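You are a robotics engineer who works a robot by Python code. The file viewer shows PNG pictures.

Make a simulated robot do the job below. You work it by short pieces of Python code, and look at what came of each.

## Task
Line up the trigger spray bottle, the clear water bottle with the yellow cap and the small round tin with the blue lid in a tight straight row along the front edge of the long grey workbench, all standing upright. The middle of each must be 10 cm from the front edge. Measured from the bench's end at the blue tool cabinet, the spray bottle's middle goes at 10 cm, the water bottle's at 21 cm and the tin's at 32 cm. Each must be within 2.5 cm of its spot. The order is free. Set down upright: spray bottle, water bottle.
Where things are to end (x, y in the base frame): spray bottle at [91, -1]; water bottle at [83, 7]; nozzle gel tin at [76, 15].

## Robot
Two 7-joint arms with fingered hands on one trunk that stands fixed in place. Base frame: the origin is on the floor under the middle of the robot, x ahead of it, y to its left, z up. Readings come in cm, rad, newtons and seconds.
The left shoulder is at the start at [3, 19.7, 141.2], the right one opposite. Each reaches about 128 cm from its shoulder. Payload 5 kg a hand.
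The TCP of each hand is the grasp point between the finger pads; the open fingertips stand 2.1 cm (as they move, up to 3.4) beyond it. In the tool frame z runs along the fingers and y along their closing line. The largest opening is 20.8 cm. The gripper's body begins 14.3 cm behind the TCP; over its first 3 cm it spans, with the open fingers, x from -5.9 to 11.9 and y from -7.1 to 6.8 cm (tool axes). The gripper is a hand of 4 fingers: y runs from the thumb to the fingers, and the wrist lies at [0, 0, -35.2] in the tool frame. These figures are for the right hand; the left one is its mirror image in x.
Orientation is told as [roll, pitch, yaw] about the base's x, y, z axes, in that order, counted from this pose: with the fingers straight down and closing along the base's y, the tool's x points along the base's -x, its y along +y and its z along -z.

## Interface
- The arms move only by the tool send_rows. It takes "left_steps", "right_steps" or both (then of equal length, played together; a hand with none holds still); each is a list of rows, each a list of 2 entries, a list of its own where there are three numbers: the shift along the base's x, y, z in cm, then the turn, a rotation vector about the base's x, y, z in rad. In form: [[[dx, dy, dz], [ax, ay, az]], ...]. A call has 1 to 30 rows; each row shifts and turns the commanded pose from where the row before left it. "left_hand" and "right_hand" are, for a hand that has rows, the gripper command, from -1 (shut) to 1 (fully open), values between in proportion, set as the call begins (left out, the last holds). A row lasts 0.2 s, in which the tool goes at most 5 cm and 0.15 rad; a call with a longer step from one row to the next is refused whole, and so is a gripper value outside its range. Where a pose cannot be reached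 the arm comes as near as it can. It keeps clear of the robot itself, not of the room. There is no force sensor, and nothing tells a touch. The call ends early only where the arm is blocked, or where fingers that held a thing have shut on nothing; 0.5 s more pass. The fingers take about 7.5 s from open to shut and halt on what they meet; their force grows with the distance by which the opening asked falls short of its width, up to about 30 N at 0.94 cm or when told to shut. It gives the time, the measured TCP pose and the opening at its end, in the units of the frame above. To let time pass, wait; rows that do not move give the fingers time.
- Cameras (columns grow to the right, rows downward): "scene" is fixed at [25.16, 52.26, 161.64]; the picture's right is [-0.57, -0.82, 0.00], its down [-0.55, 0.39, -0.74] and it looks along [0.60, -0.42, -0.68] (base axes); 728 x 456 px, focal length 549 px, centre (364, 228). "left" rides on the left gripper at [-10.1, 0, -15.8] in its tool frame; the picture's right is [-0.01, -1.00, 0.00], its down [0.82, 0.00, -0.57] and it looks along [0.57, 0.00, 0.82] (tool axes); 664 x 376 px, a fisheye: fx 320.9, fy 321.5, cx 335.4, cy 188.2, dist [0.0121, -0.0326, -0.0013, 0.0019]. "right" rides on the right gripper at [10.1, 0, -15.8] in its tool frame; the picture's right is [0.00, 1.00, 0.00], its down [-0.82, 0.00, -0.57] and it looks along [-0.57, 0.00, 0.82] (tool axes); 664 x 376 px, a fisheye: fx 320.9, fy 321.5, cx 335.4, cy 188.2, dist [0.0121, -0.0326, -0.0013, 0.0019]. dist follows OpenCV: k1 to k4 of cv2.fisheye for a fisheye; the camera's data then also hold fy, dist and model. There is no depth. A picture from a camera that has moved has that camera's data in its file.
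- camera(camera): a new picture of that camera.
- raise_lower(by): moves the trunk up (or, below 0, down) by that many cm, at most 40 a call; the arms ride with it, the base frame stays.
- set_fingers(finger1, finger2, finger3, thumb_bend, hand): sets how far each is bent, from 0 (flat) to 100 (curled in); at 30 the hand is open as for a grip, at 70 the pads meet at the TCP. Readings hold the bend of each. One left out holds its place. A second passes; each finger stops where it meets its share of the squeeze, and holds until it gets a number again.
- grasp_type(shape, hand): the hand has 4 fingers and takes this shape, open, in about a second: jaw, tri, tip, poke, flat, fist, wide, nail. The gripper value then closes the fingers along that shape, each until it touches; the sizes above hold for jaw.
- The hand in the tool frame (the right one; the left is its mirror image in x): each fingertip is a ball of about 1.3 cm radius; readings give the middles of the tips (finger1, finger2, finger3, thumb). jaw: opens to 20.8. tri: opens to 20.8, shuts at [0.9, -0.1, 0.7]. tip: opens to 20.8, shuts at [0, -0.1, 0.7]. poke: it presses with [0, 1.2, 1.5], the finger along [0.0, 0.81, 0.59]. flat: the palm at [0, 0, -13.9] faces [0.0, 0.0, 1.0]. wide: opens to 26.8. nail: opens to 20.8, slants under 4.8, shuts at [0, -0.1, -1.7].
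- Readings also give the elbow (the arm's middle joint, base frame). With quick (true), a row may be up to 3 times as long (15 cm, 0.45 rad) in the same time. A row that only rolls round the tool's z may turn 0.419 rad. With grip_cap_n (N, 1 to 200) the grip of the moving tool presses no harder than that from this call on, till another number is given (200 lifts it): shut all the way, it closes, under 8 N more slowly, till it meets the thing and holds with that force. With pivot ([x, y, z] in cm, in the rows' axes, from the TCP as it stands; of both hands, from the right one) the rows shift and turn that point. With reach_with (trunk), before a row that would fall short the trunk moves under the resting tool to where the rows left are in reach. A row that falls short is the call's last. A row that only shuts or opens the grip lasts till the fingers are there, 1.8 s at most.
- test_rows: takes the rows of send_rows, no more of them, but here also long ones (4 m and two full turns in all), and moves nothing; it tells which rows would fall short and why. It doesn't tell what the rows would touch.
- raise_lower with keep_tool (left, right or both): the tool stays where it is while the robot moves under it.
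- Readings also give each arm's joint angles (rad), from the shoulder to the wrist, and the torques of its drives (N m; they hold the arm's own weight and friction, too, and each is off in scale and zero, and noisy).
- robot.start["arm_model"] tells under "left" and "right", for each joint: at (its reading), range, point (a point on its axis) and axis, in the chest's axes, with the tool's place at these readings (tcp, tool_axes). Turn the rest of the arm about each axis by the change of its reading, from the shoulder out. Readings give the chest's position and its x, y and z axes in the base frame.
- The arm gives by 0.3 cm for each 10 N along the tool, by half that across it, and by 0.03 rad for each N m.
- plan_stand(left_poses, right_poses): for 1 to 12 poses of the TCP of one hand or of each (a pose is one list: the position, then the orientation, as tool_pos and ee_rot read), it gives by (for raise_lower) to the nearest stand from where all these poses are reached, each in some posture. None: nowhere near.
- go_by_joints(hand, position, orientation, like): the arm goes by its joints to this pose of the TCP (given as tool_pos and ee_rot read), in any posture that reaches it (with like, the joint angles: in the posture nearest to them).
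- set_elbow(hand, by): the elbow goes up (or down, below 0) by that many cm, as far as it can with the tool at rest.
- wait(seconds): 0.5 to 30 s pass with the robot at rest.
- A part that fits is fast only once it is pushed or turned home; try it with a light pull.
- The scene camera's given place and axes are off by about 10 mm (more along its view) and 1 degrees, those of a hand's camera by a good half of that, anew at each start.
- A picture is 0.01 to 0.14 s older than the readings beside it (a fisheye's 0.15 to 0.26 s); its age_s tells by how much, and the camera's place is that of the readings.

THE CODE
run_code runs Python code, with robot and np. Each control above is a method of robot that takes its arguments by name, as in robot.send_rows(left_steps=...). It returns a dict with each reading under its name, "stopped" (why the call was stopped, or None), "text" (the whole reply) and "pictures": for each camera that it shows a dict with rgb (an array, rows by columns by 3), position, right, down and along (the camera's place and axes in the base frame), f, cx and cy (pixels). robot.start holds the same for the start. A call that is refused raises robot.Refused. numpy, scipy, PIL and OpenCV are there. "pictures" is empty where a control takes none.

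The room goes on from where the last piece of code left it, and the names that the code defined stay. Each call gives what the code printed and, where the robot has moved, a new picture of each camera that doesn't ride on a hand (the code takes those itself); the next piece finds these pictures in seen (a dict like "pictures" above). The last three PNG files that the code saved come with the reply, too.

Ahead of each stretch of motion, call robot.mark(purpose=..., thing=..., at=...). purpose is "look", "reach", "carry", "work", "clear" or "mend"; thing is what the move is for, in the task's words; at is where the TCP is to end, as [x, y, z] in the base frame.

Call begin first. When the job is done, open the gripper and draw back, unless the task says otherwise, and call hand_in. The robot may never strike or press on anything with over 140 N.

Request:
begin()

```text
The code runs in /workdir/runs/start0.
clock: 0.0
left_tool_pos: [64.03, 46.12, 120.41]
left_ee_rot: [-0.001, 0.001, 0.0]
left_width: 20.82
left_shape: jaw
left_bend: [30.0, 30.0, 30.0, 30.0]
left_fingertips: [[-3.64, 11.68, 0.81], [-0.05, 11.71, 0.76], [3.72, 11.64, 0.89], [-0.01, -12.02, 0.62]]
left_joint angles: [0.143, 0.428, -0.222, 1.691, -0.297, 0.93, 1.396]
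left_joint torques: [-11.74, -32.55, 7.72, -20.15, 0.08, 0.32, 0.29]
left_elbow: [26.34, 37.91, 178.84]
right_tool_pos: [73.74, -15.42, 117.47]
right_ee_rot: [-0.002, 0.001, 0.001]
right_width: 20.78
right_shape: jaw
right_bend: [30.0, 30.0, 30.0, 30.0]
right_fingertips: [[3.74, 11.56, 0.94], [0.06, 11.59, 0.86], [-3.69, 11.56, 0.9], [-0.03, -11.89, 0.66]]
right_joint angles: [-0.192, 0.686, -0.115, 1.571, -0.342, 0.949, -1.262]
right_joint torques: [-19.5, -46.17, 7.22, -16.82, 0.1, -0.24, 0.37]
right_elbow: [36.37, -25.97, 175.36]
trunk travel left (down, up): [-26.4, 22.6]
chest position: [0.58, 0.1, 140.99]
chest axes: [[1.0, 0.0002, -0.0041], [-0.0002, 1.0, -0.0011], [0.0041, 0.0011, 1.0]]
at 0 s; pictures: scene
```

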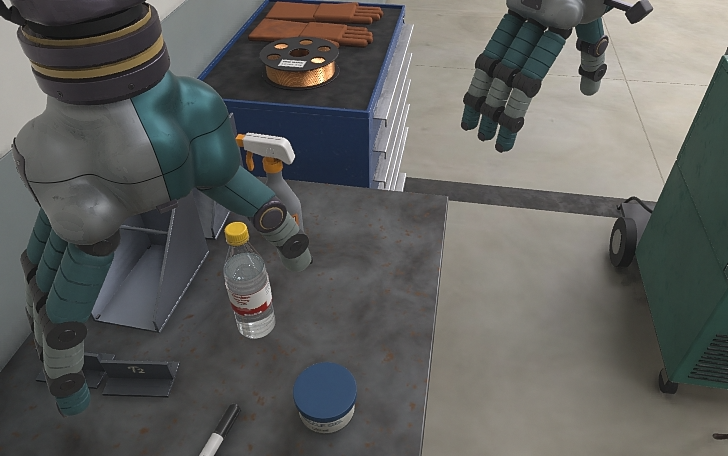

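```python
from PIL import Image
import json
print(robot.start.keys())
print(robot.start['arm_model'])
pics={}
for c in ['scene','left','right']:
    r=robot.camera(camera=c)
    p=r['pictures'][c]
    pics[c]=p
    print(c,{k:v for k,v in p.items() if k!='rgb'})
    im=Image.fromarray(p['rgb']); im=im.resize((im.width*2,im.height*2),Image.LANCZOS); im.save(f'{c}0.png')
```

```text
dict_keys(['stopped', 'text', 'clock', 'left_tool_pos', 'left_ee_rot', 'left_width', 'left_shape', 'left_bend', 'left_fingertips', 'left_joint angles', 'left_joint torques', 'left_elbow', 'right_tool_pos', 'right_ee_rot', 'right_width', 'right_shape', 'right_bend', 'right_fingertips', 'right_joint angles', 'right_joint torques', 'right_elbow', 'trunk travel left (down, up)', 'chest position', 'chest axes', 'pictures', 'arm_model'])
{'left': {'at': [0.14329, 0.42708, -0.22201, 1.69175, -0.29653, 0.93061, 1.39591], 'range': [[-2.25147, 2.25147], [-1.46608, 2.05949], [-2.56563, 2.56563], [0.03491, 2.56563], [-2.86234, 2.86234], [-2.00713, 2.00713], [-3.00197, 3.00197]], 'point': [[2.48, 13.45, -16.52], [2.42, 19.53, 0.2], [8.25, 24.8, 12.21], [25.52, 37.88, 38.11], [38.92, 41.53, 33.07], [62.77, 45.74, 15.31], [62.82, 45.75, 8.31]], 'axis': [[-0.0039, 0.3419, 0.9398], [-0.1415, 0.9301, -0.339], [-0.4065, -0.3668, -0.8368], [-0.3368, 0.9115, -0.2359], [-0.7941, -0.1403, 0.5914], [-0.1742, 0.9847, -0.0003], [-0.0073, -0.001, 1.0]], 'slides': [False, False, False, False, False, False, False], 'tcp': [63.02, 45.78, -19.9], 'tool_axes': [[-1.0, -0.0002, -0.0073], [-0.0002, 1.0, 0.001], [0.0073, 0.001, -1.0]]}, 'right': {'at': [-0.19268, 0.68591, -0.11572, 1.57132, -0.34174, 0.94928, -1.26152], 'range': [[-2.25147, 2.25147], [-1.46608, 2.05949], [-2.56563, 2.56563], [0.03491, 2.56563], [-2.86234, 2.86234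], [-2.00713, 2.00713], [-3.00197, 3.00197]], 'point': [[2.48, -13.72, -16.55], [2.42, -19.84, 0.16], [11.29, -22.03, 11.23], [35.36, -26.06, 34.56], [49.03, -23.21, 29.74], [72.41, -15.75, 12.43], [72.47, -15.75, 5.43]], 'axis': [[0.0039, 0.3439, -0.939], [-0.1928, 0.9216, 0.3368], [0.6185, -0.1523, 0.7709], [-0.1036, 0.9567, 0.2721], [0.7787, 0.2482, -0.5763], [-0.305, 0.9524, -0.0019], [0.0076, 0.0005, -1.0]], 'slides': [False, False, False, False, False, False, False], 'tcp': [72.68, -15.73, -22.78], 'tool_axes': [[-1.0, -0.0006, -0.0076], [-0.0006, 1.0, 0.0005], [0.0076, 0.0005, -1.0]]}}
scene {'position': array([ 25.16,  52.26, 161.64]), 'right': array([-0.5722, -0.8201,  0.    ]), 'down': array([-0.5548,  0.387 , -0.7365]), 'along': array([ 0.604 , -0.4214, -0.6764]), 'f': 548.6, 'cx': 364.0, 'cy': 228.0, 'age_s': 0.022}
left {'position': array([ 74.11,  46.08, 136.09]), 'right': array([ 5.e-03, -1.e+00,  5.e-04]), 'down': array([-0.8194, -0.0038,  0.5732]), 'along': array([-0.5731, -0.0033, -0.8194]), 'f': 320.9, 'cx': 335.4, 'cy': 188.2, 'fy': 321.5, 'dist': array([ 0.0121, -0.0326, -0.0013,  0.0019]), 'model': 'fisheye', 'age_s': 0.233}
right {'position': array([ 63.56, -15.35, 133.3 ]), 'right': array([ 0.0031,  1.    , -0.0023]), 'down': array([ 0.8211, -0.0011,  0.5708]), 'along': array([ 0.5708, -0.0036, -0.8211]), 'f': 320.9, 'cx': 335.4, 'cy': 188.2, 'fy': 321.5, 'dist': array([ 0.0121, -0.0326, -0.0013,  0.0019]), 'model': 'fisheye', 'age_s': 0.241}
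at 0 s; pictures: scene0.png, left0.png, right0.png
```

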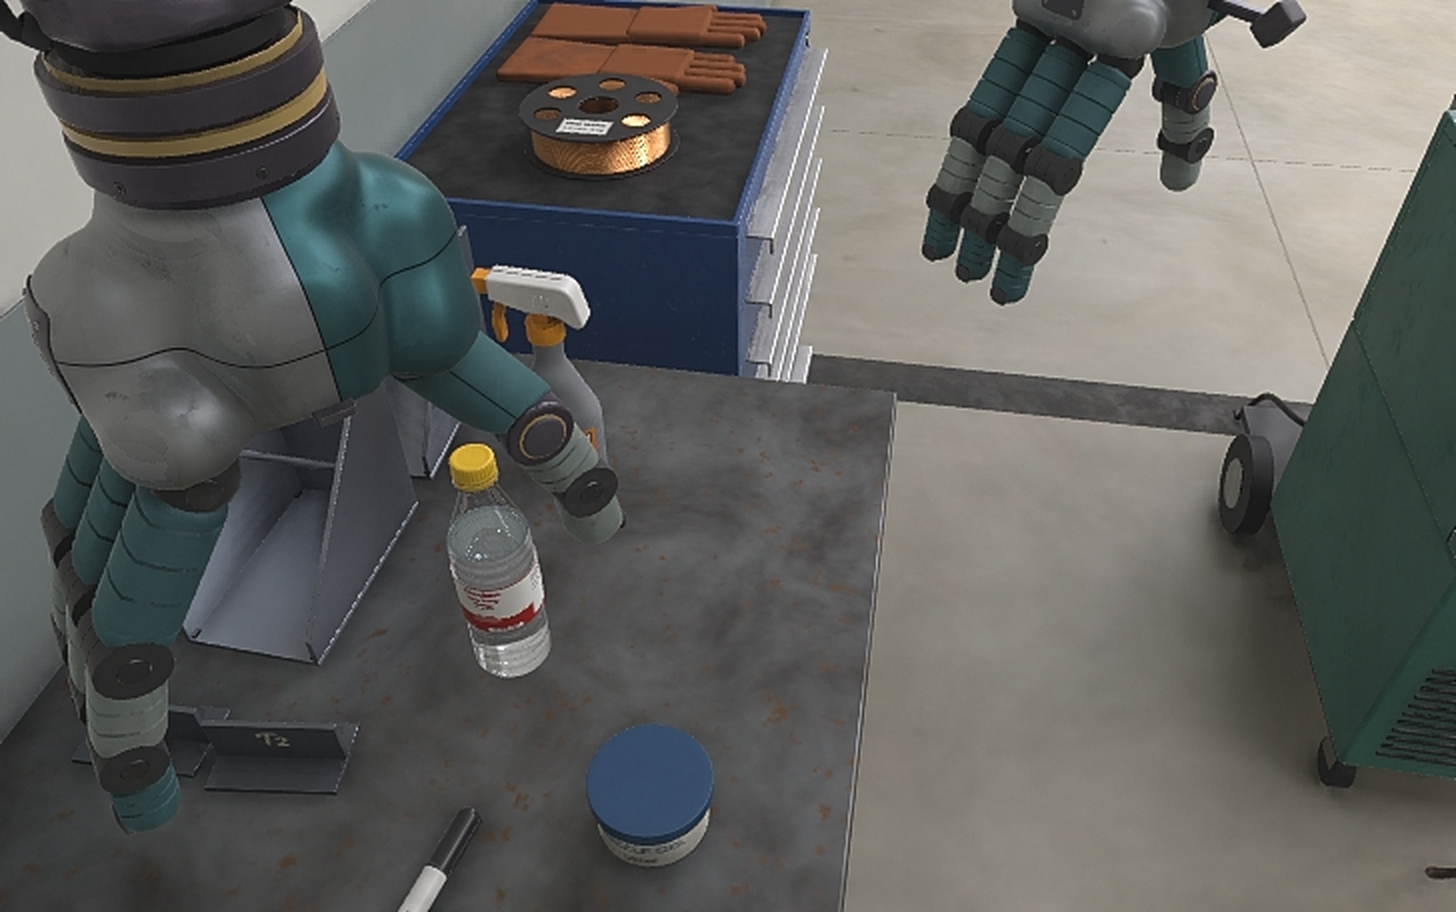

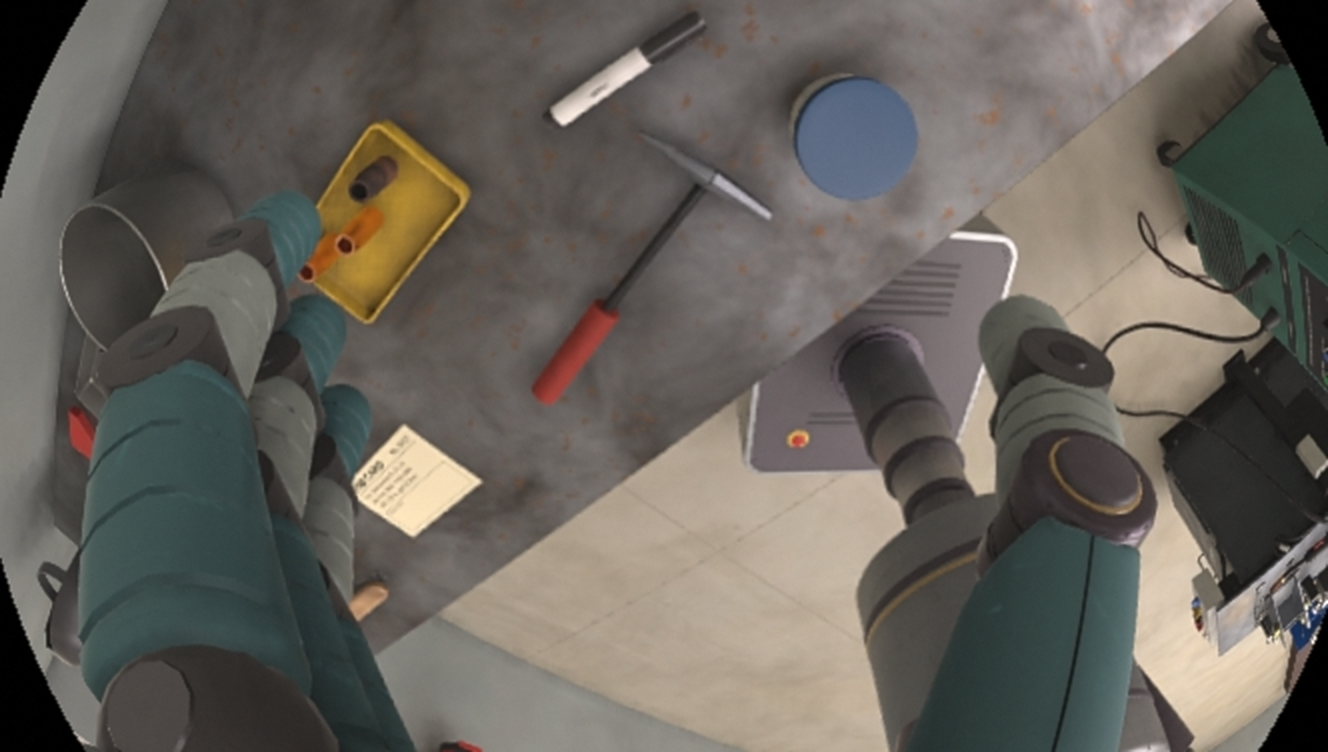

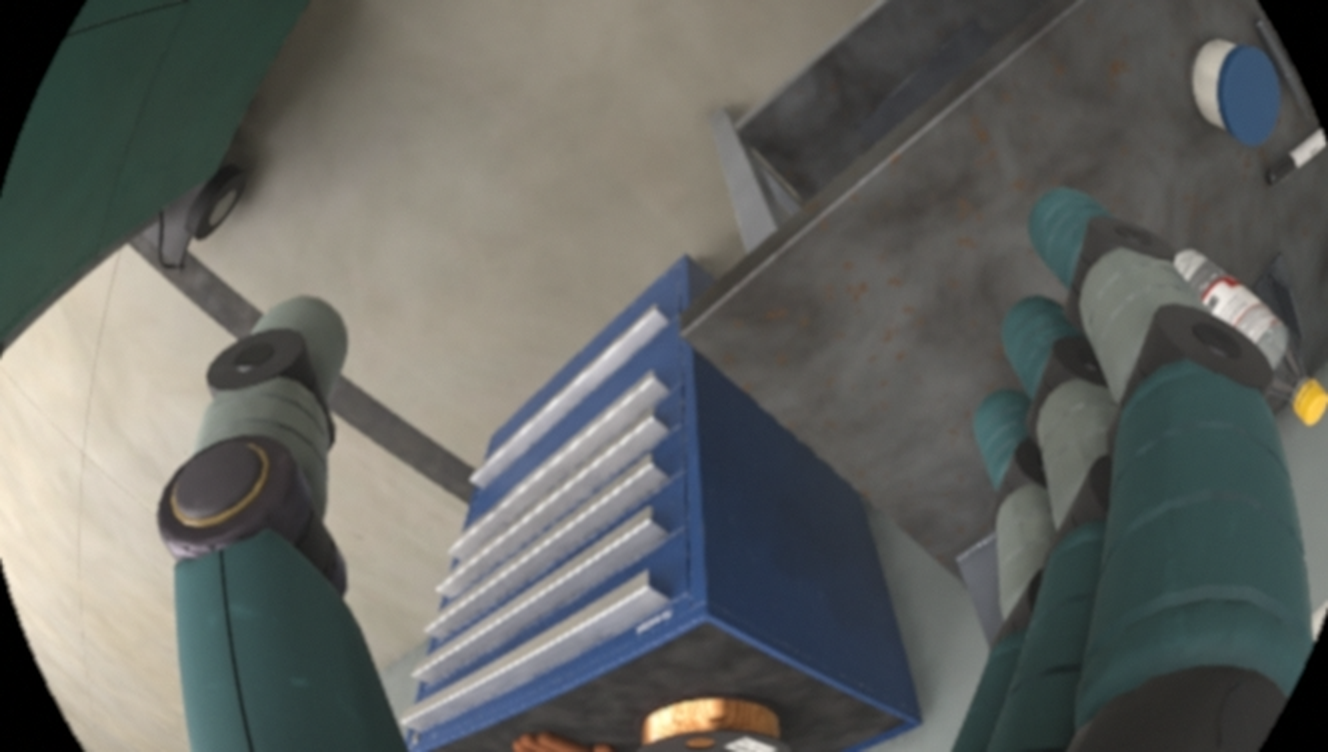

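```python
import cv2
from scipy.spatial.transform import Rotation as Rot
def ray(p,u,v):
    if p.get('model')=='fisheye':
        K=np.array([[p['f'],0,p['cx']],[0,p['fy'],p['cy']],[0,0,1]])
        xd=(u-p['cx'])/p['f']; yd=(v-p['cy'])/p['fy']; td=np.hypot(xd,yd); k=p['dist']; t=td
        for _ in range(30):
            f=t*(1+k[0]*t**2+k[1]*t**4+k[2]*t**6+k[3]*t**8)-td
            df=1+3*k[0]*t**2+5*k[1]*t**4+7*k[2]*t**6+9*k[3]*t**8
            t-=f/df
        s=np.sin(t)/max(td,1e-9)
        d=np.array([xd*s,yd*s,np.cos(t)])
    else:
        d=np.array([(u-p['cx'])/p['f'],(v-p['cy'])/p['f'],1.])
    w=d[0]*np.array(p['right'])+d[1]*np.array(p['down'])+d[2]*np.array(p['along'])
    return np.array(p['position'],float),w/np.linalg.norm(w)
def proj(p,X):
    d=np.array(X,float)-p['position']; x,y,z=d@p['right'],d@p['down'],d@p['along']
    if p.get('model')=='fisheye':
        r=np.hypot(x,y); t=np.arctan2(r,z); k=p['dist']; td=t*(1+k[0]*t**2+k[1]*t**4+k[2]*t**6+k[3]*t**8)
        return np.array([p['cx']+p['f']*td*x/r,p['cy']+p['fy']*td*y/r])
    return np.array([p['cx']+p['f']*x/z,p['cy']+p['f']*y/z])
def onz(p,u,v,z):
    o,d=ray(p,u,v); return o+d*(z-o[2])/d[2]
def tri(rs):
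    A=np.zeros((3,3));b=np.zeros(3)
    for o,d in rs:
        M=np.eye(3)-np.outer(d,d);A+=M;b+=M@o
    X=np.linalg.solve(A,b)
    return X,[round(float(np.linalg.norm(np.cross(X-o,d))),2) for o,d in rs]
np.set_printoptions(precision=2,suppress=True)
S,L,R=pics['scene'],pics['left'],pics['right']
print('tin lid',tri([ray(S,325,390.5),ray(L,428,69),ray(R,625,47)]))
print('tin lid SL',tri([ray(S,325,390.5),ray(L,428,69)]))
print('corner',tri([ray(S,447.5,196),ray(R,341,167)]))
print('cap',tri([ray(S,236.5,229),ray(R,657,202)]))
print('marker tip',tri([ray(S,235,405),ray(L,351,10),ray(R,635,90)]))
def crop(p,box,s,name):
    im=Image.fromarray(p['rgb']).crop(box); im=im.resize((im.width*s,im.height*s),Image.BICUBIC); im.save(name)
crop(S,(200,110,360,350),5,'a.png')
crop(S,(260,340,400,456),7,'b.png')
crop(R,(540,0,664,230),5,'c.png')
```

```text
tin lid (array([63.13, 33.09, 92.25]), [0.65, 0.79, 0.54])
tin lid SL (array([63.47, 32.42, 90.3 ]), [0.02, 0.02])
corner (array([ 90.58, -14.76,  87.15]), [0.65, 0.65])
cap (array([ 82.5 ,  34.44, 109.31]), [0.35, 0.35])
marker tip (array([70.73, 44.04, 88.59]), [0.73, 0.76, 0.52])
at 0 s; pictures: a.png, b.png, c.png
```

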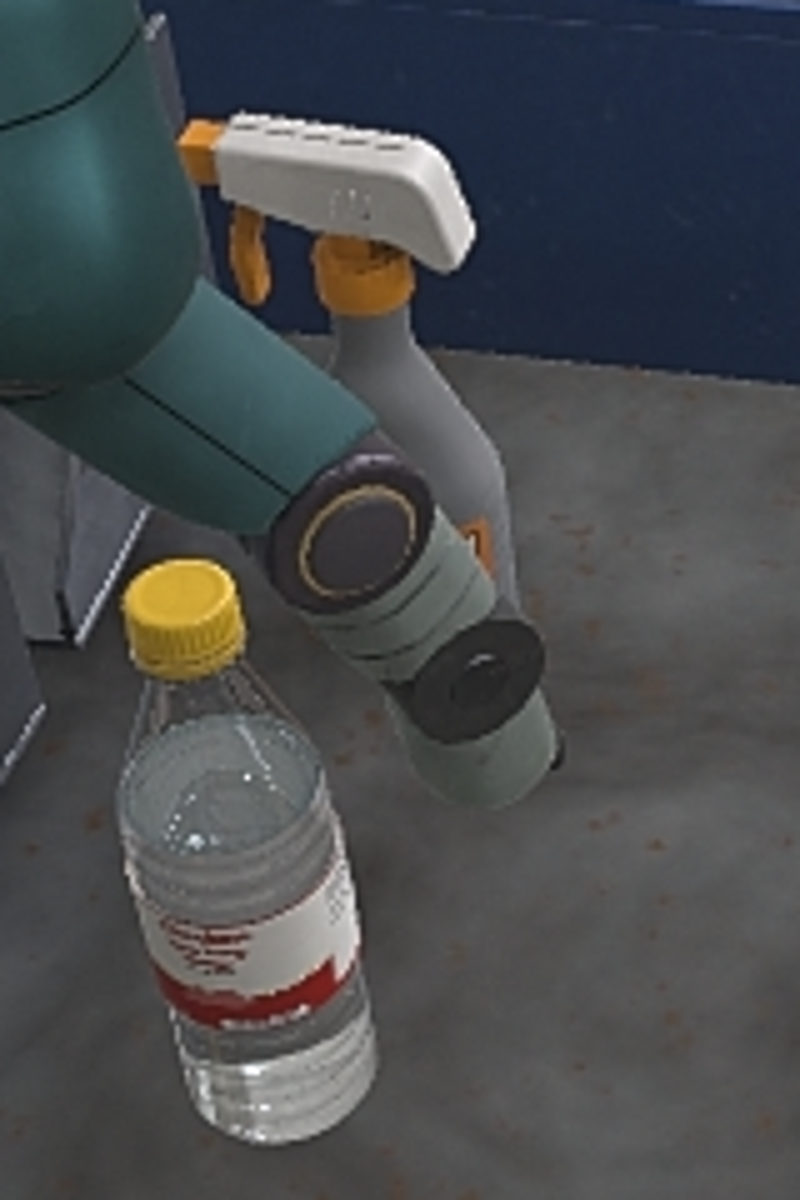

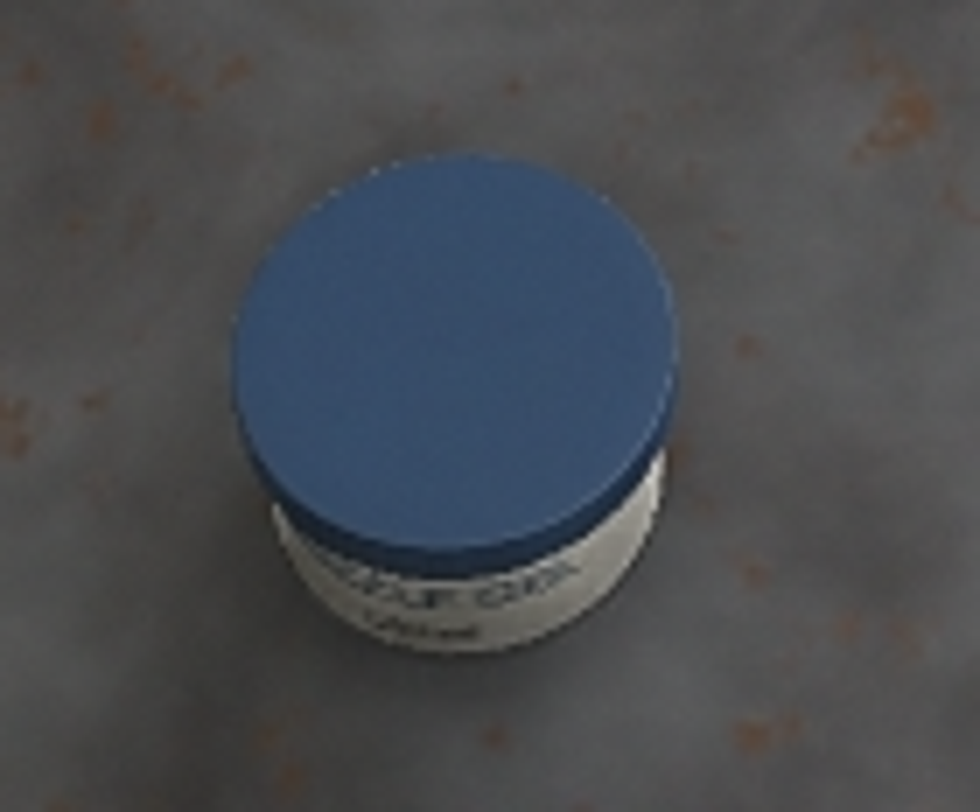

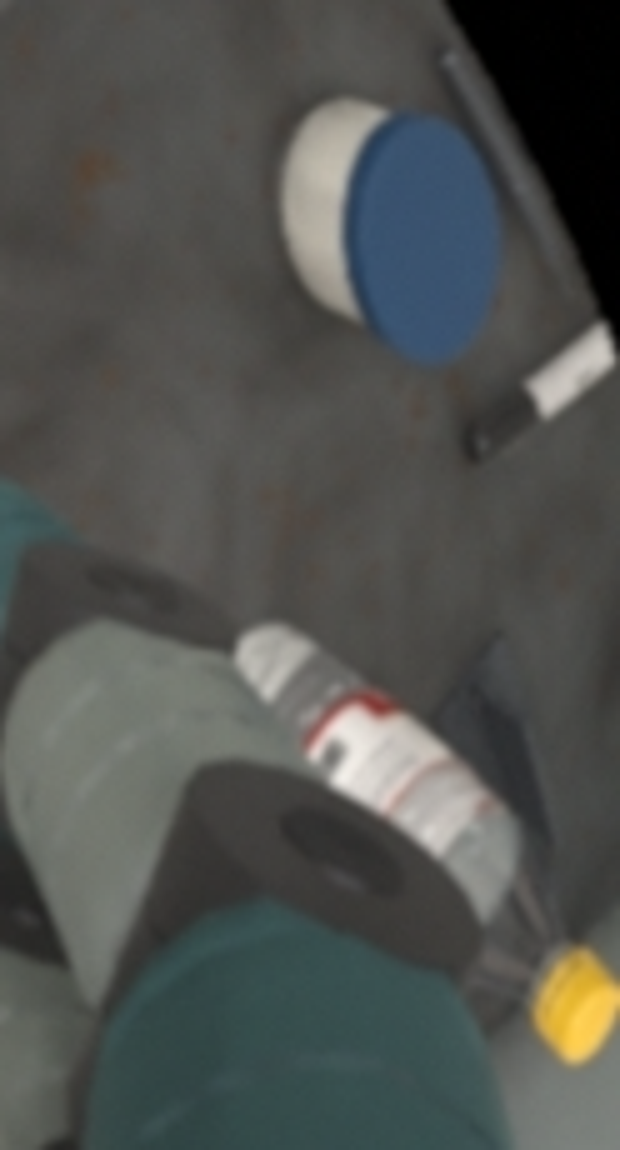

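```python
def projN(p,X):
    d=X-np.array(p['position']); x,y,z=d@p['right'],d@p['down'],d@p['along']
    if p.get('model')=='fisheye':
        r=np.hypot(x,y)+1e-9; t=np.arctan2(r,z); k=p['dist']; td=t*(1+k[0]*t**2+k[1]*t**4+k[2]*t**6+k[3]*t**8)
        return np.stack([p['cx']+p['f']*td*x/r,p['cy']+p['fy']*td*y/r],-1)
    return np.stack([p['cx']+p['f']*x/z,p['cy']+p['f']*y/z],-1)
def rect(p,z,x0=40,x1=120,y0=-25,y1=65,s=10,grid=True):
    xs=x1-np.arange(int((x1-x0)*s))/s; ys=y1-np.arange(int((y1-y0)*s))/s
    X=np.stack([*np.meshgrid(xs,ys,indexing='ij'),np.full((len(xs),len(ys)),z)],-1)
    uv=projN(p,X).astype(np.float32)-0.5
    im=cv2.remap(p['rgb'],uv[...,0],uv[...,1],cv2.INTER_CUBIC)
    if grid:
        im=np.clip(im.astype(float)*1.5,0,255).astype(np.uint8)
        for x in range(int(np.ceil(x0/10)*10),int(x1)+1,10):
            for y in range(int(np.ceil(y0/10)*10),int(y1)+1,10):
                c=(int((y1-y)*s),int((x1-x)*s)); cv2.drawMarker(im,c,(0,255,0),cv2.MARKER_CROSS,8); cv2.putText(im,f'{x},{y}',(c[0]+3,c[1]-3),0,0.35,(0,255,0))
    return im
for n,p in zip('abc',(S,L,R)): Image.fromarray(rect(p,86.5)).save(n+'.png')
```

```text
at 0 s; pictures: a.png, b.png, c.png
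```

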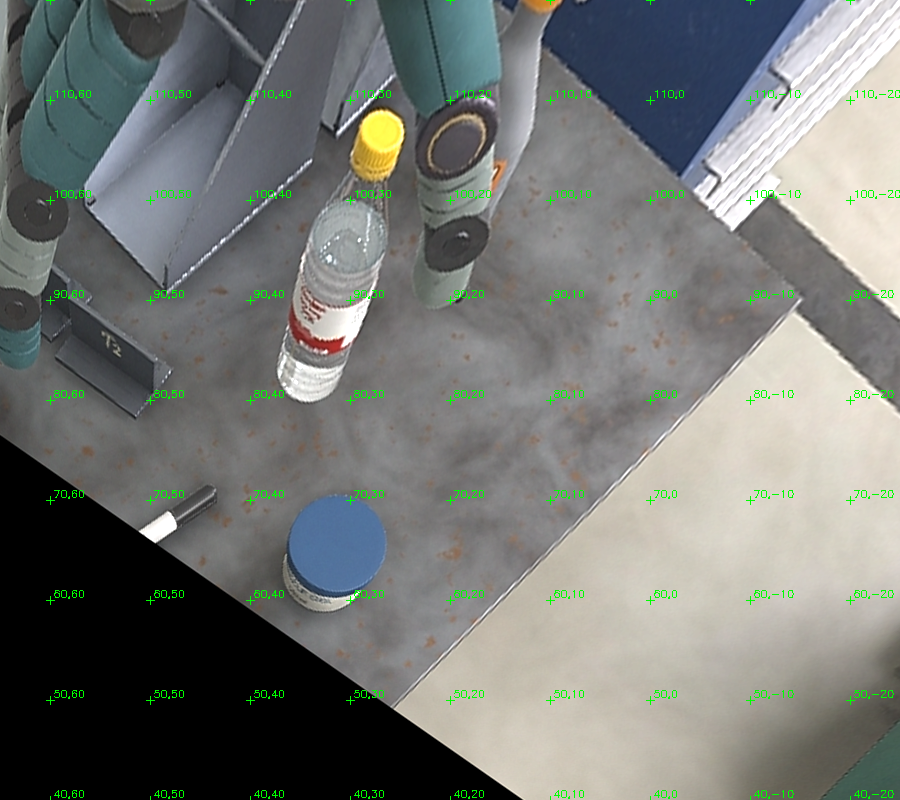

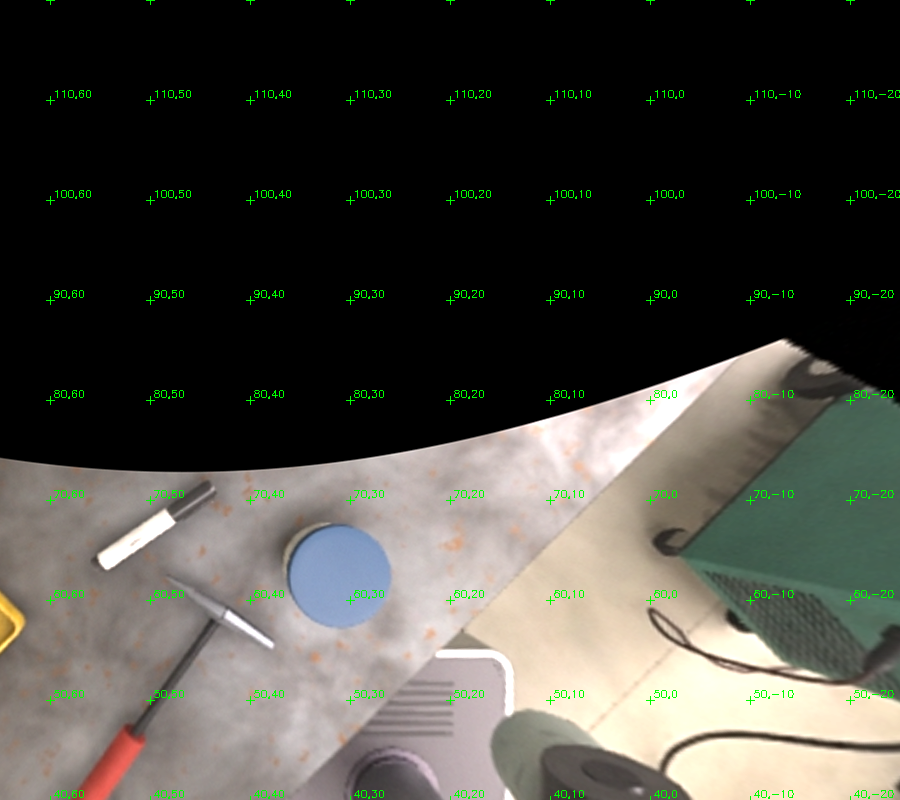

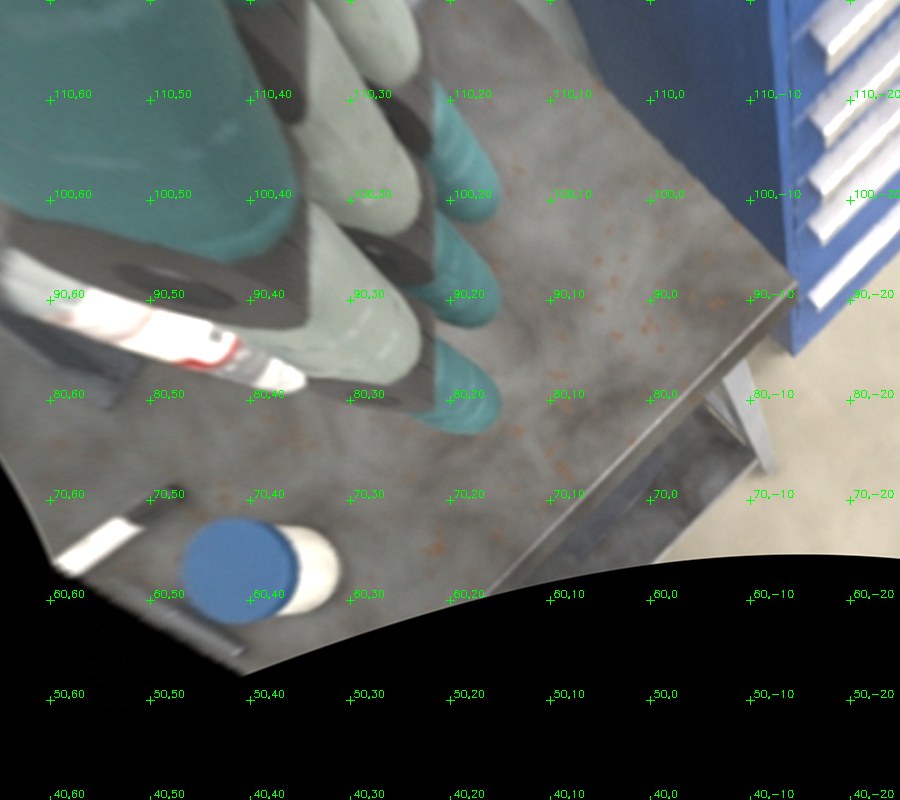

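```python
from scipy import ndimage as ndi
from scipy.optimize import least_squares
def redmap(p,z,**k):
    im=rect(p,z,grid=False,**k).astype(np.float32)+1
    r=(im[...,0]-im[...,2])/(im.sum(-1)/3+5)
    sat=(im.max(-1)-im.min(-1))/(im.mean(-1)+5)
    r=ndi.gaussian_filter(r,2)-ndi.gaussian_filter(r,14)
    return r
ims=[redmap(p,87) for p in (S,L,R)]
for n,m in zip('abc',ims): Image.fromarray(np.clip(128+m*900,0,255).astype(np.uint8)).save(n+'.png')
```

```text
at 0 s; pictures: a.png, b.png, c.png
```

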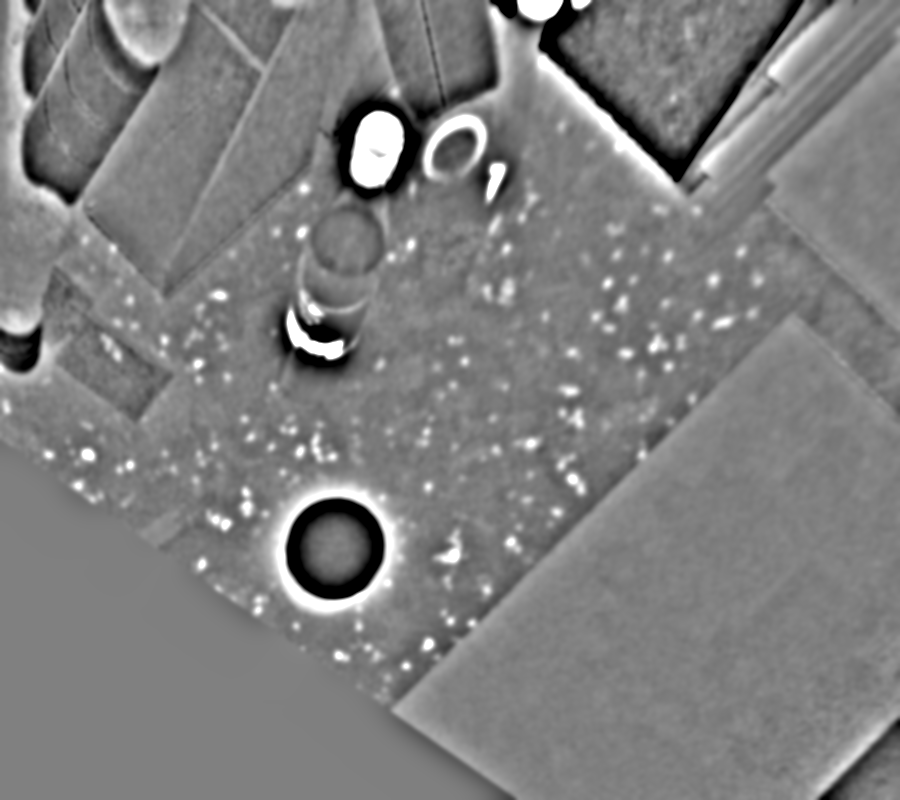

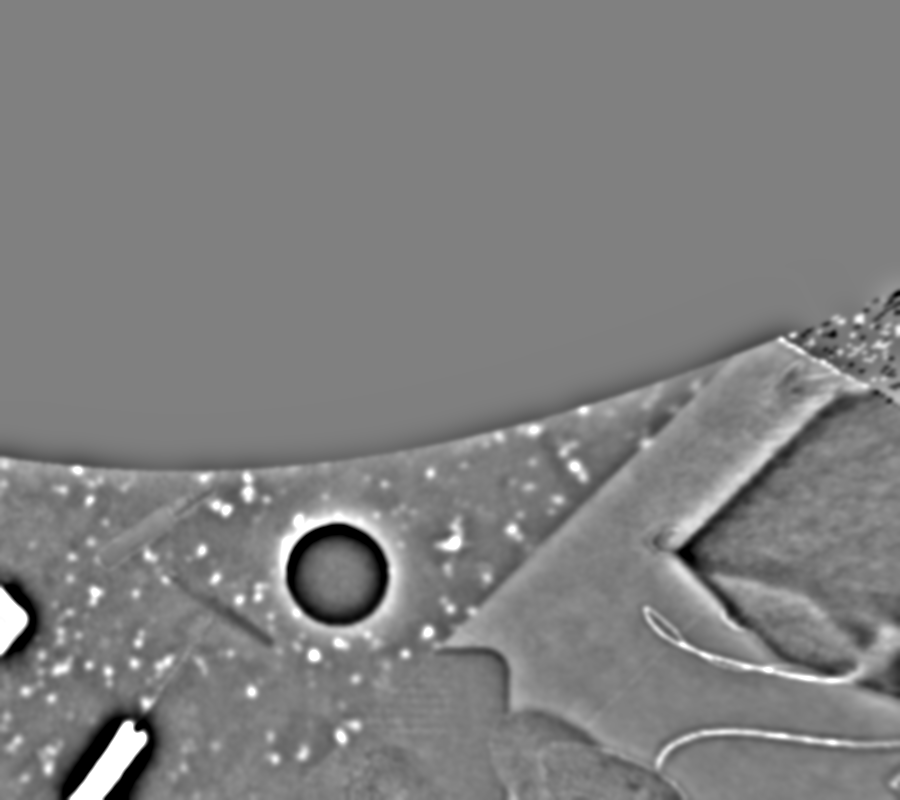

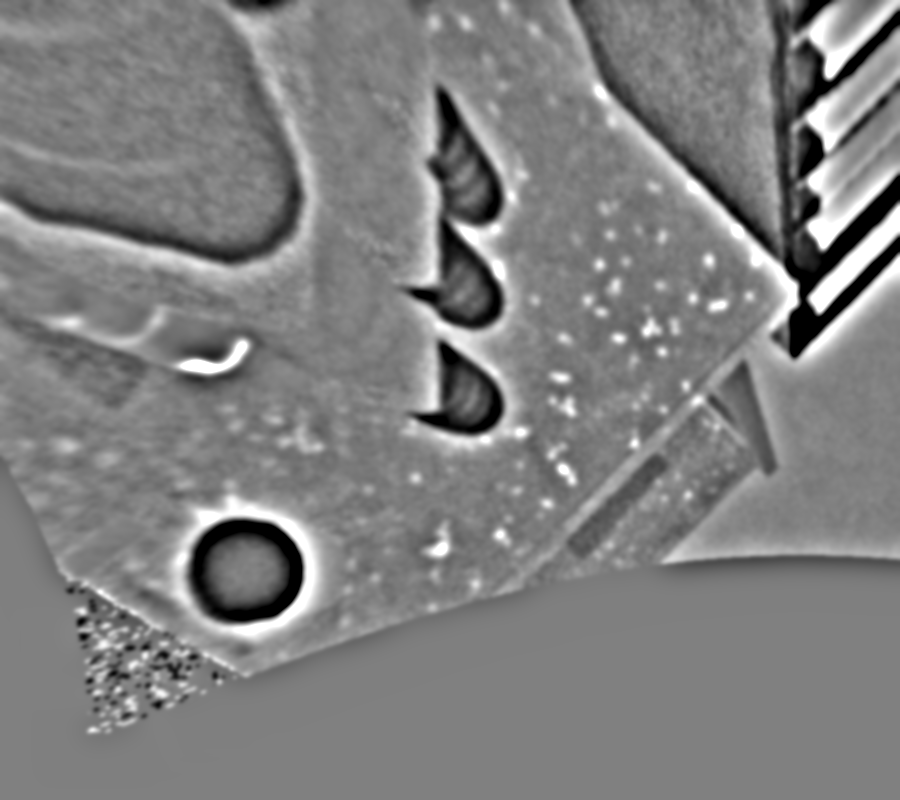

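```python
def peak(m,c,r,w=5):
    sub=m[r-w:r+w+1,c-w:c+w+1]; i,j=np.unravel_index(sub.argmax(),sub.shape); return c-w+j,r-w+i
F=[ # S,L,R
((454,552),(455,541),(443,547)),((511,542),(513,530),(500,535)),((572,479),(575,466),(563,469)),((428,487),(430,472),(415,478)),
((532,443),(534,429),(520,432)),((556,512),(559,499),(547,504)),((642,455),(647,443),(635,442)),((487,590),(487,578),(474,584)),
((225,523),(226,510),None),((201,564),(202,550),None),((428,644),(428,633),None),((406,665),(405,654),None),((340,655),(341,643),None),((247,508),(249,494),None),
((608,283),None,(599,264)),((622,303),None,(614,285)),((626,353),None,(618,337)),((668,367),None,(662,352)),((713,279),None,(709,260)),((722,322),None,(718,305)),((668,257),None,(663,236)),((596,316),None,(588,300)),((570,390),None,(560,377)),((753,314),None,(749,296)),((619,226),None,(611,205)),((300,451),None,(283,442)),((78,485),(77,470),None)]
obs=[]  # (picture key, point id, uv)
PIC={'S0':(S,'scene'),'L0':(L,'left'),'R0':(R,'right')}
P0=[]
for i,f in enumerate(F):
    for k,key in enumerate(('S0','L0','R0')):
        if f[k] is None: continue
        c,r=peak(ims[k],*f[k]); X=np.array([120-r/10,65-c/10,87]); obs.append((key,i,proj(PIC[key][0],X)))
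    P0.append(X[:2])
P0=np.array(P0)
def corr(p,e):
    M=np.array([p['right'],p['down'],p['along']]).T
    M2=M@Rot.from_rotvec(e[3:]).as_matrix(); q=dict(p); q['position']=p['position']+M@e[:3]; q['right'],q['down'],q['along']=M2.T; return q
CI={'scene':0,'left':1,'right':2}
sig=np.array([[.6,.6,1.0,.01,.01,.01],[.35,.35,.5,.006,.006,.006],[.35,.35,.5,.006,.006,.006]])
R0=np.diag([-1.,1,-1])
def Rtool(rpy): return Rot.from_euler('xyz',rpy).as_matrix()@R0
def tips(rd,h): return np.array(rd[h+'_tool_pos'])+np.array(rd[h+'_fingertips'])@Rtool(rd[h+'_ee_rot']).T
known=[]
def res(x):
    E=x[:18].reshape(3,6); z=x[18]; P=x[19:].reshape(-1,2)
    Q={k:corr(p,E[CI[c]]) for k,(p,c) in PIC.items()}
    r=[(proj(Q[k],[*P[i],z])-uv)/0.5 for k,i,uv in obs]
    r+=[(proj(Q[k],X)-uv)/s for k,X,uv,s in known]
    return np.concatenate(r+[(E/sig).ravel()])
def solve():
    global E,ZB,PP
    so=least_squares(res,np.r_[np.zeros(18),87,P0.ravel()]); E=so.x[:18].reshape(3,6); ZB=so.x[18]; PP=so.x[19:].reshape(-1,2)
    C=np.linalg.inv(so.jac.T@so.jac); print('z',ZB,'+-',C[18,18]**.5,'rms',np.sqrt(np.mean(so.fun**2)),'xy sd',C[19,19]**.5,C[20,20]**.5); print(E[:,:3],np.degrees(E[:,3:]))
solve()
Sc,Lc,Rc=corr(S,E[0]),corr(L,E[1]),corr(R,E[2])
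im=cv2.resize(S['rgb'],None,fx=3,fy=3,interpolation=cv2.INTER_CUBIC)
for h in ('left','right'):
    for t in tips(robot.start,h):
        for q,col in ((S,(255,0,0)),(Sc,(0,255,0))):
            uv=proj(q,t)*3; rr=1.3*q['f']/((t-q['position'])@q['along'])*3
            cv2.circle(im,(int(uv[0]),int(uv[1])),int(rr),col,1)
Image.fromarray(im[150:500,1330:1900]).resize((1140,700)).save('a.png')
Image.fromarray(im[600:1300,0:1000]).save('b.png')
print('tin lid',tri([ray(Sc,325,390.2),ray(Lc,428,69),ray(Rc,626,48)]))
print('corner',tri([ray(Sc,447.5,196),ray(Rc,341,167)]))
print('cap',tri([ray(Sc,236.3,228.7),ray(Rc,658,202.5)]))
```

```text
z 88.00308560091949 +- 0.5146383580048803 rms 0.3793327005370921 xy sd 0.3119809151117361 0.2733998244992937
[[-0.17 -0.24  0.38]
 [-0.08  0.31 -0.17]
 [-0.07 -0.07  0.58]] [[ 0.59 -0.21  0.38]
 [-0.36  0.3  -0.11]
 [ 0.12 -0.11  0.33]]
tin lid (array([63.57, 32.9 , 92.92]), [0.05, 0.06, 0.05])
corner (array([ 90.8 , -14.75,  87.98]), [0.12, 0.12])
cap (array([ 83.26,  34.18, 109.56]), [0.21, 0.21])
at 0 s; pictures: a.png, b.png
```

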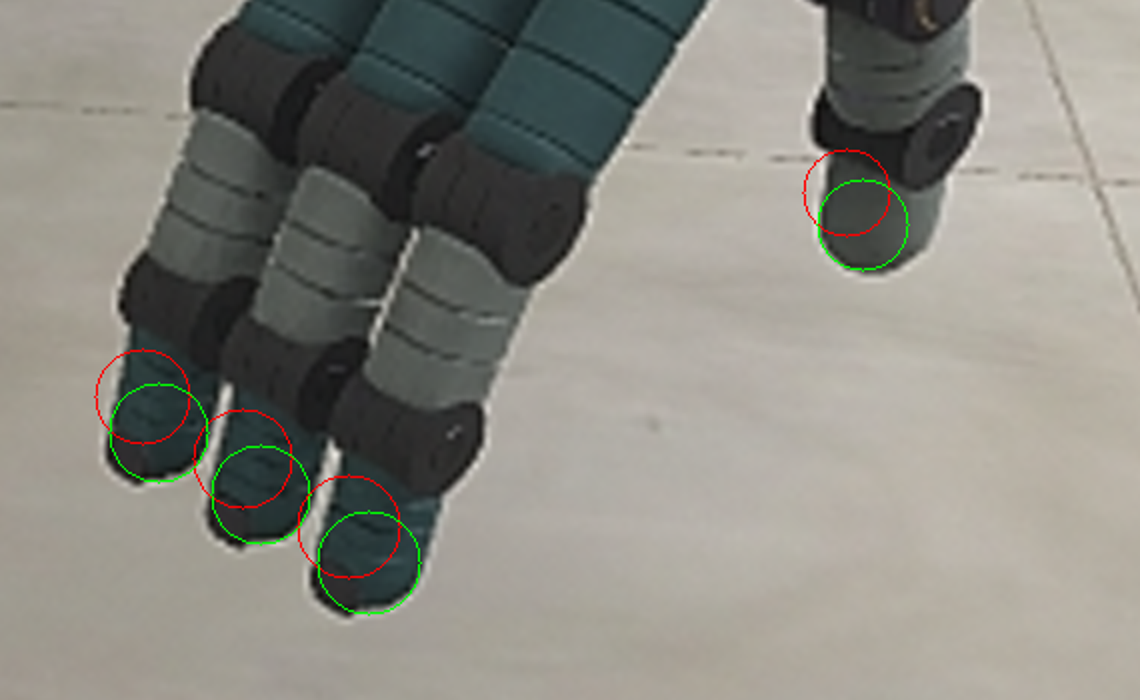

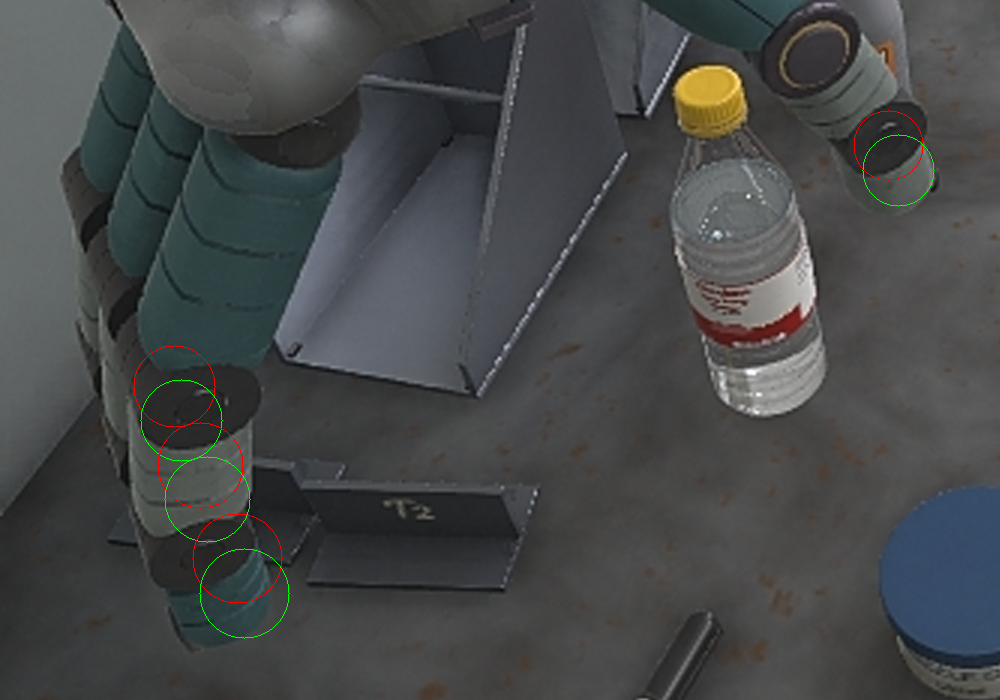

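```python
print('tin lid edges',[onz(Sc,*uv,92.9) for uv in ((293.3,391),(357,389),(326,362),(324,418.3))])
print('tin lid L',[onz(Lc,*uv,92.9) for uv in ((398,69),(459,69))])
ed=[onz(Sc,447.5,196,ZB),onz(Sc,421,455,ZB),onz(Lc,616,0,ZB),onz(Lc,300,247,ZB),onz(Lc,189,328,ZB),onz(Rc,540,0,ZB)]
print(np.array(ed))
print('end',onz(Sc,290,179.7,ZB),onz(Sc,370,187.7,ZB))
C0=np.array([90.8,-14.75]); e=(ed[1]-ed[0])[:2]; e/=np.linalg.norm(e); n=np.array([e[1],-e[0]])
print(e,n,[C0+10*n+d*e for d in (10,21,32)])
print('water base front',onz(Sc,256,338.5,ZB), 'sides',onz(Sc,223.5,270,103),onz(Sc,266,266,103))
print('hammer',onz(Lc,385,108,ZB+1),onz(Lc,321,66,ZB+1),'marker',onz(Lc,351,10,ZB+1))
for z in (105,107,109,111,113): print(z,'collar',onz(Sc,273,165,z),'head top ends',onz(Sc,247,135,z+5),onz(Sc,285,139,z+5))
print('spray base?',onz(Sc,312.5,260,ZB))
im=Image.fromarray(rect(Sc,ZB)); im.save('a.png')
```

```text
tin lid edges [array([66.09, 36.57, 92.9 ]), array([61.17, 29.06, 92.9 ]), array([67.5 , 30.25, 92.9 ]), array([60.07, 35.23, 92.9 ])]
tin lid L [array([63.3 , 37.25, 92.9 ]), array([64.04, 28.26, 92.9 ])]
[[ 90.93 -14.75  88.  ]
 [ 50.22  26.02  88.  ]
 [ 84.    -7.53  88.  ]
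 [ 24.05  53.14  88.  ]
 [-17.44  93.67  88.  ]
 [ 60.77  15.3   88.  ]]
end [115.64   9.87  88.  ] [102.92  -2.93  88.  ]
[-0.71  0.71] [0.71 0.71] [array([90.81, -0.61]), array([83.04,  7.18]), array([75.27, 14.96])]
water base front [80.98 35.66 88.  ] sides [ 83.63  37.34 103.  ] [ 80.72  31.84 103.  ]
hammer [55.88 37.98 89.  ] [62.5 48.  89. ] marker [71.02 43.76 89.  ]
105 collar [100.38  19.97 105.  ] head top ends [104.36  22.27 110.  ] [ 99.39  17.51 110.  ]
107 collar [ 97.73  21.11 107.  ] head top ends [101.31  23.43 112.  ] [ 96.53  18.86 112.  ]
109 collar [ 95.09  22.25 109.  ] head top ends [ 98.25  24.59 114.  ] [ 93.67  20.2  114.  ]
111 collar [ 92.45  23.38 111.  ] head top ends [ 95.2   25.75 116.  ] [ 90.8   21.54 116.  ]
113 collar [ 89.8   24.52 113.  ] head top ends [ 92.14  26.9  118.  ] [ 87.94  22.89 118.  ]
spray base? [91.15 18.75 88.  ]
at 0 s; pictures: a.png
```

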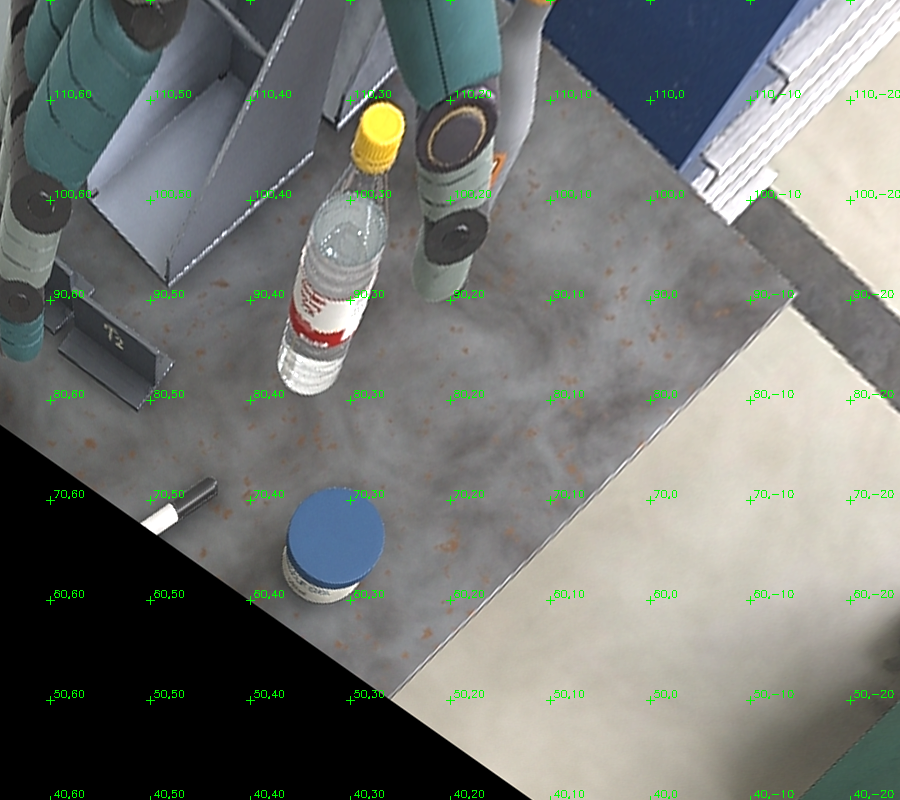

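```python
last=robot.start
def pose(h): return np.array(last[h+'_tool_pos'],float),Rot.from_euler('xyz',last[h+'_ee_rot'])
def yawR(d): return Rot.from_euler('z',d,degrees=True)
def bez(ctrl,t):
    P=np.array(ctrl,float)
    while len(P)>1: P=P[:-1]*(1-t)+P[1:]*t
    return P[0]
def path(h,ctrl,R1=None,N=15,start=None,rspan=(0,1)):
    p0,r0=start if start is not None else pose(h)
    ctrl=[p0]+[np.array(c,float) for c in ctrl]
    D=np.array([bez(ctrl,t) for t in np.linspace(0,1,400)]); s=np.r_[0,np.cumsum(np.linalg.norm(np.diff(D,axis=0),axis=1))]
    u=(1-np.cos(np.pi*np.arange(N+1)/N))/2
    P=np.stack([np.interp(u*s[-1],s,D[:,k]) for k in range(3)],1)
    rv=np.zeros(3) if R1 is None else (R1*r0.inv()).as_rotvec()
    tt=np.clip((np.arange(N+1)/N-rspan[0])/(rspan[1]-rspan[0]),0,1); w=(1-np.cos(np.pi*tt))/2
    return [[(P[i+1]-P[i]).tolist(),(rv*(w[i+1]-w[i])).tolist()] for i in range(N)]
def g(w): return w/10.4-1
def show(r,hs=('left','right')):
    print('t',r['clock'],'stopped',r['stopped'])
    for h in hs:
        for k in ('tool_pos','ee_rot','width','bend','fingertips','joint angles','joint torques','elbow'): print(h,k,r[h+'_'+k])
def send(**k):
    global last
    last=robot.send_rows(**k); show(last,[h for h in ('left','right') if h+'_steps' in k]); return last
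def snap(c,name=None,s=2):
    p=robot.camera(camera=c)['pictures'][c]
    if name: Image.fromarray(p['rgb']).resize((p['rgb'].shape[1]*s,p['rgb'].shape[0]*s),Image.LANCZOS).save(name)
    return p
def seq(h,wps):
    p,r=pose(h); rows=[]
    for q,rr in wps:
        rows.append([(np.array(q)-p).tolist(),(rr*r.inv()).as_rotvec().tolist()]); p,r=np.array(q,float),rr
    return rows
Y=yawR(-45)
print(robot.test_rows(left_steps=seq('left',[((63.6,32.9,101),Y),((63.6,32.9,92.3),Y),((75.5,14.9,92.3),Y),((75.5,14.9,116),Y),((83.3,34.2,116),Y),((83.3,34.2,101),Y),((83.2,7.1,101),Y),((83.2,7.1,118),Y)]))['text'])
Y2=yawR(45)
print(robot.test_rows(right_steps=seq('right',[((94,22.5,122),Y2),((94,22.5,108),Y2),((91,-0.7,108),Y2),((91,-0.7,122),Y2)]))['text'])
```

```text
every row is in reach
left fingertips at the last pose, as now bent (base frame): [[94.0, 12.5, 117.3], [91.3, 15.2, 117.3], [88.7, 17.8, 117.3], [74.6, -1.6, 117.5]]
right hand would fall short: row 1, 2, 3 (row 1: the arm is stretched; short by 11.5 cm and 0.209 rad; another posture of the arm reaches the last pose; with reach_with the robot looks for a place from which the rows are in reach)
right fingertips at the last pose, as now bent (base frame): [[80.0, 4.7, 121.3], [82.6, 7.3, 121.3], [85.2, 9.9, 121.3], [99.2, -9.3, 121.5]]
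at 0 s; pictures: scene
```

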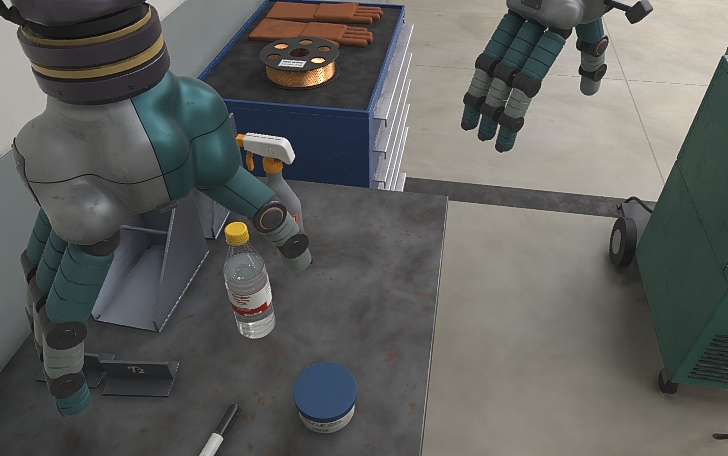

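```python
robot.mark(purpose='reach',thing='small round tin with the blue lid',at=[63.6,32.9,92.4])
send(left_steps=path('left',[(63.6,32.9,113),(63.6,32.9,99)],Y,N=13),left_hand=g(13))
L1=snap('left','a.png'); S1=snap('scene','b.png')
```

```text
t 3.8 stopped None
left tool_pos [63.43, 32.76, 99.14]
left ee_rot [-0.002, -0.005, -0.783]
left width 12.87
left bend [45.0, 45.0, 45.0, 45.0]
left fingertips [[-3.7, 7.76, 0.89], [0.04, 7.86, 0.84], [3.73, 7.74, 0.84], [-0.01, -8.1, 0.58]]
left joint angles [0.155, 0.712, -0.105, 1.871, -0.545, 0.539, 1.021]
left joint torques [-13.18, -33.79, 8.98, -11.71, 0.04, 0.33, 0.1]
left elbow [36.95, 36.69, 170.65]
at 4 s; pictures: scene, a.png, b.png
```

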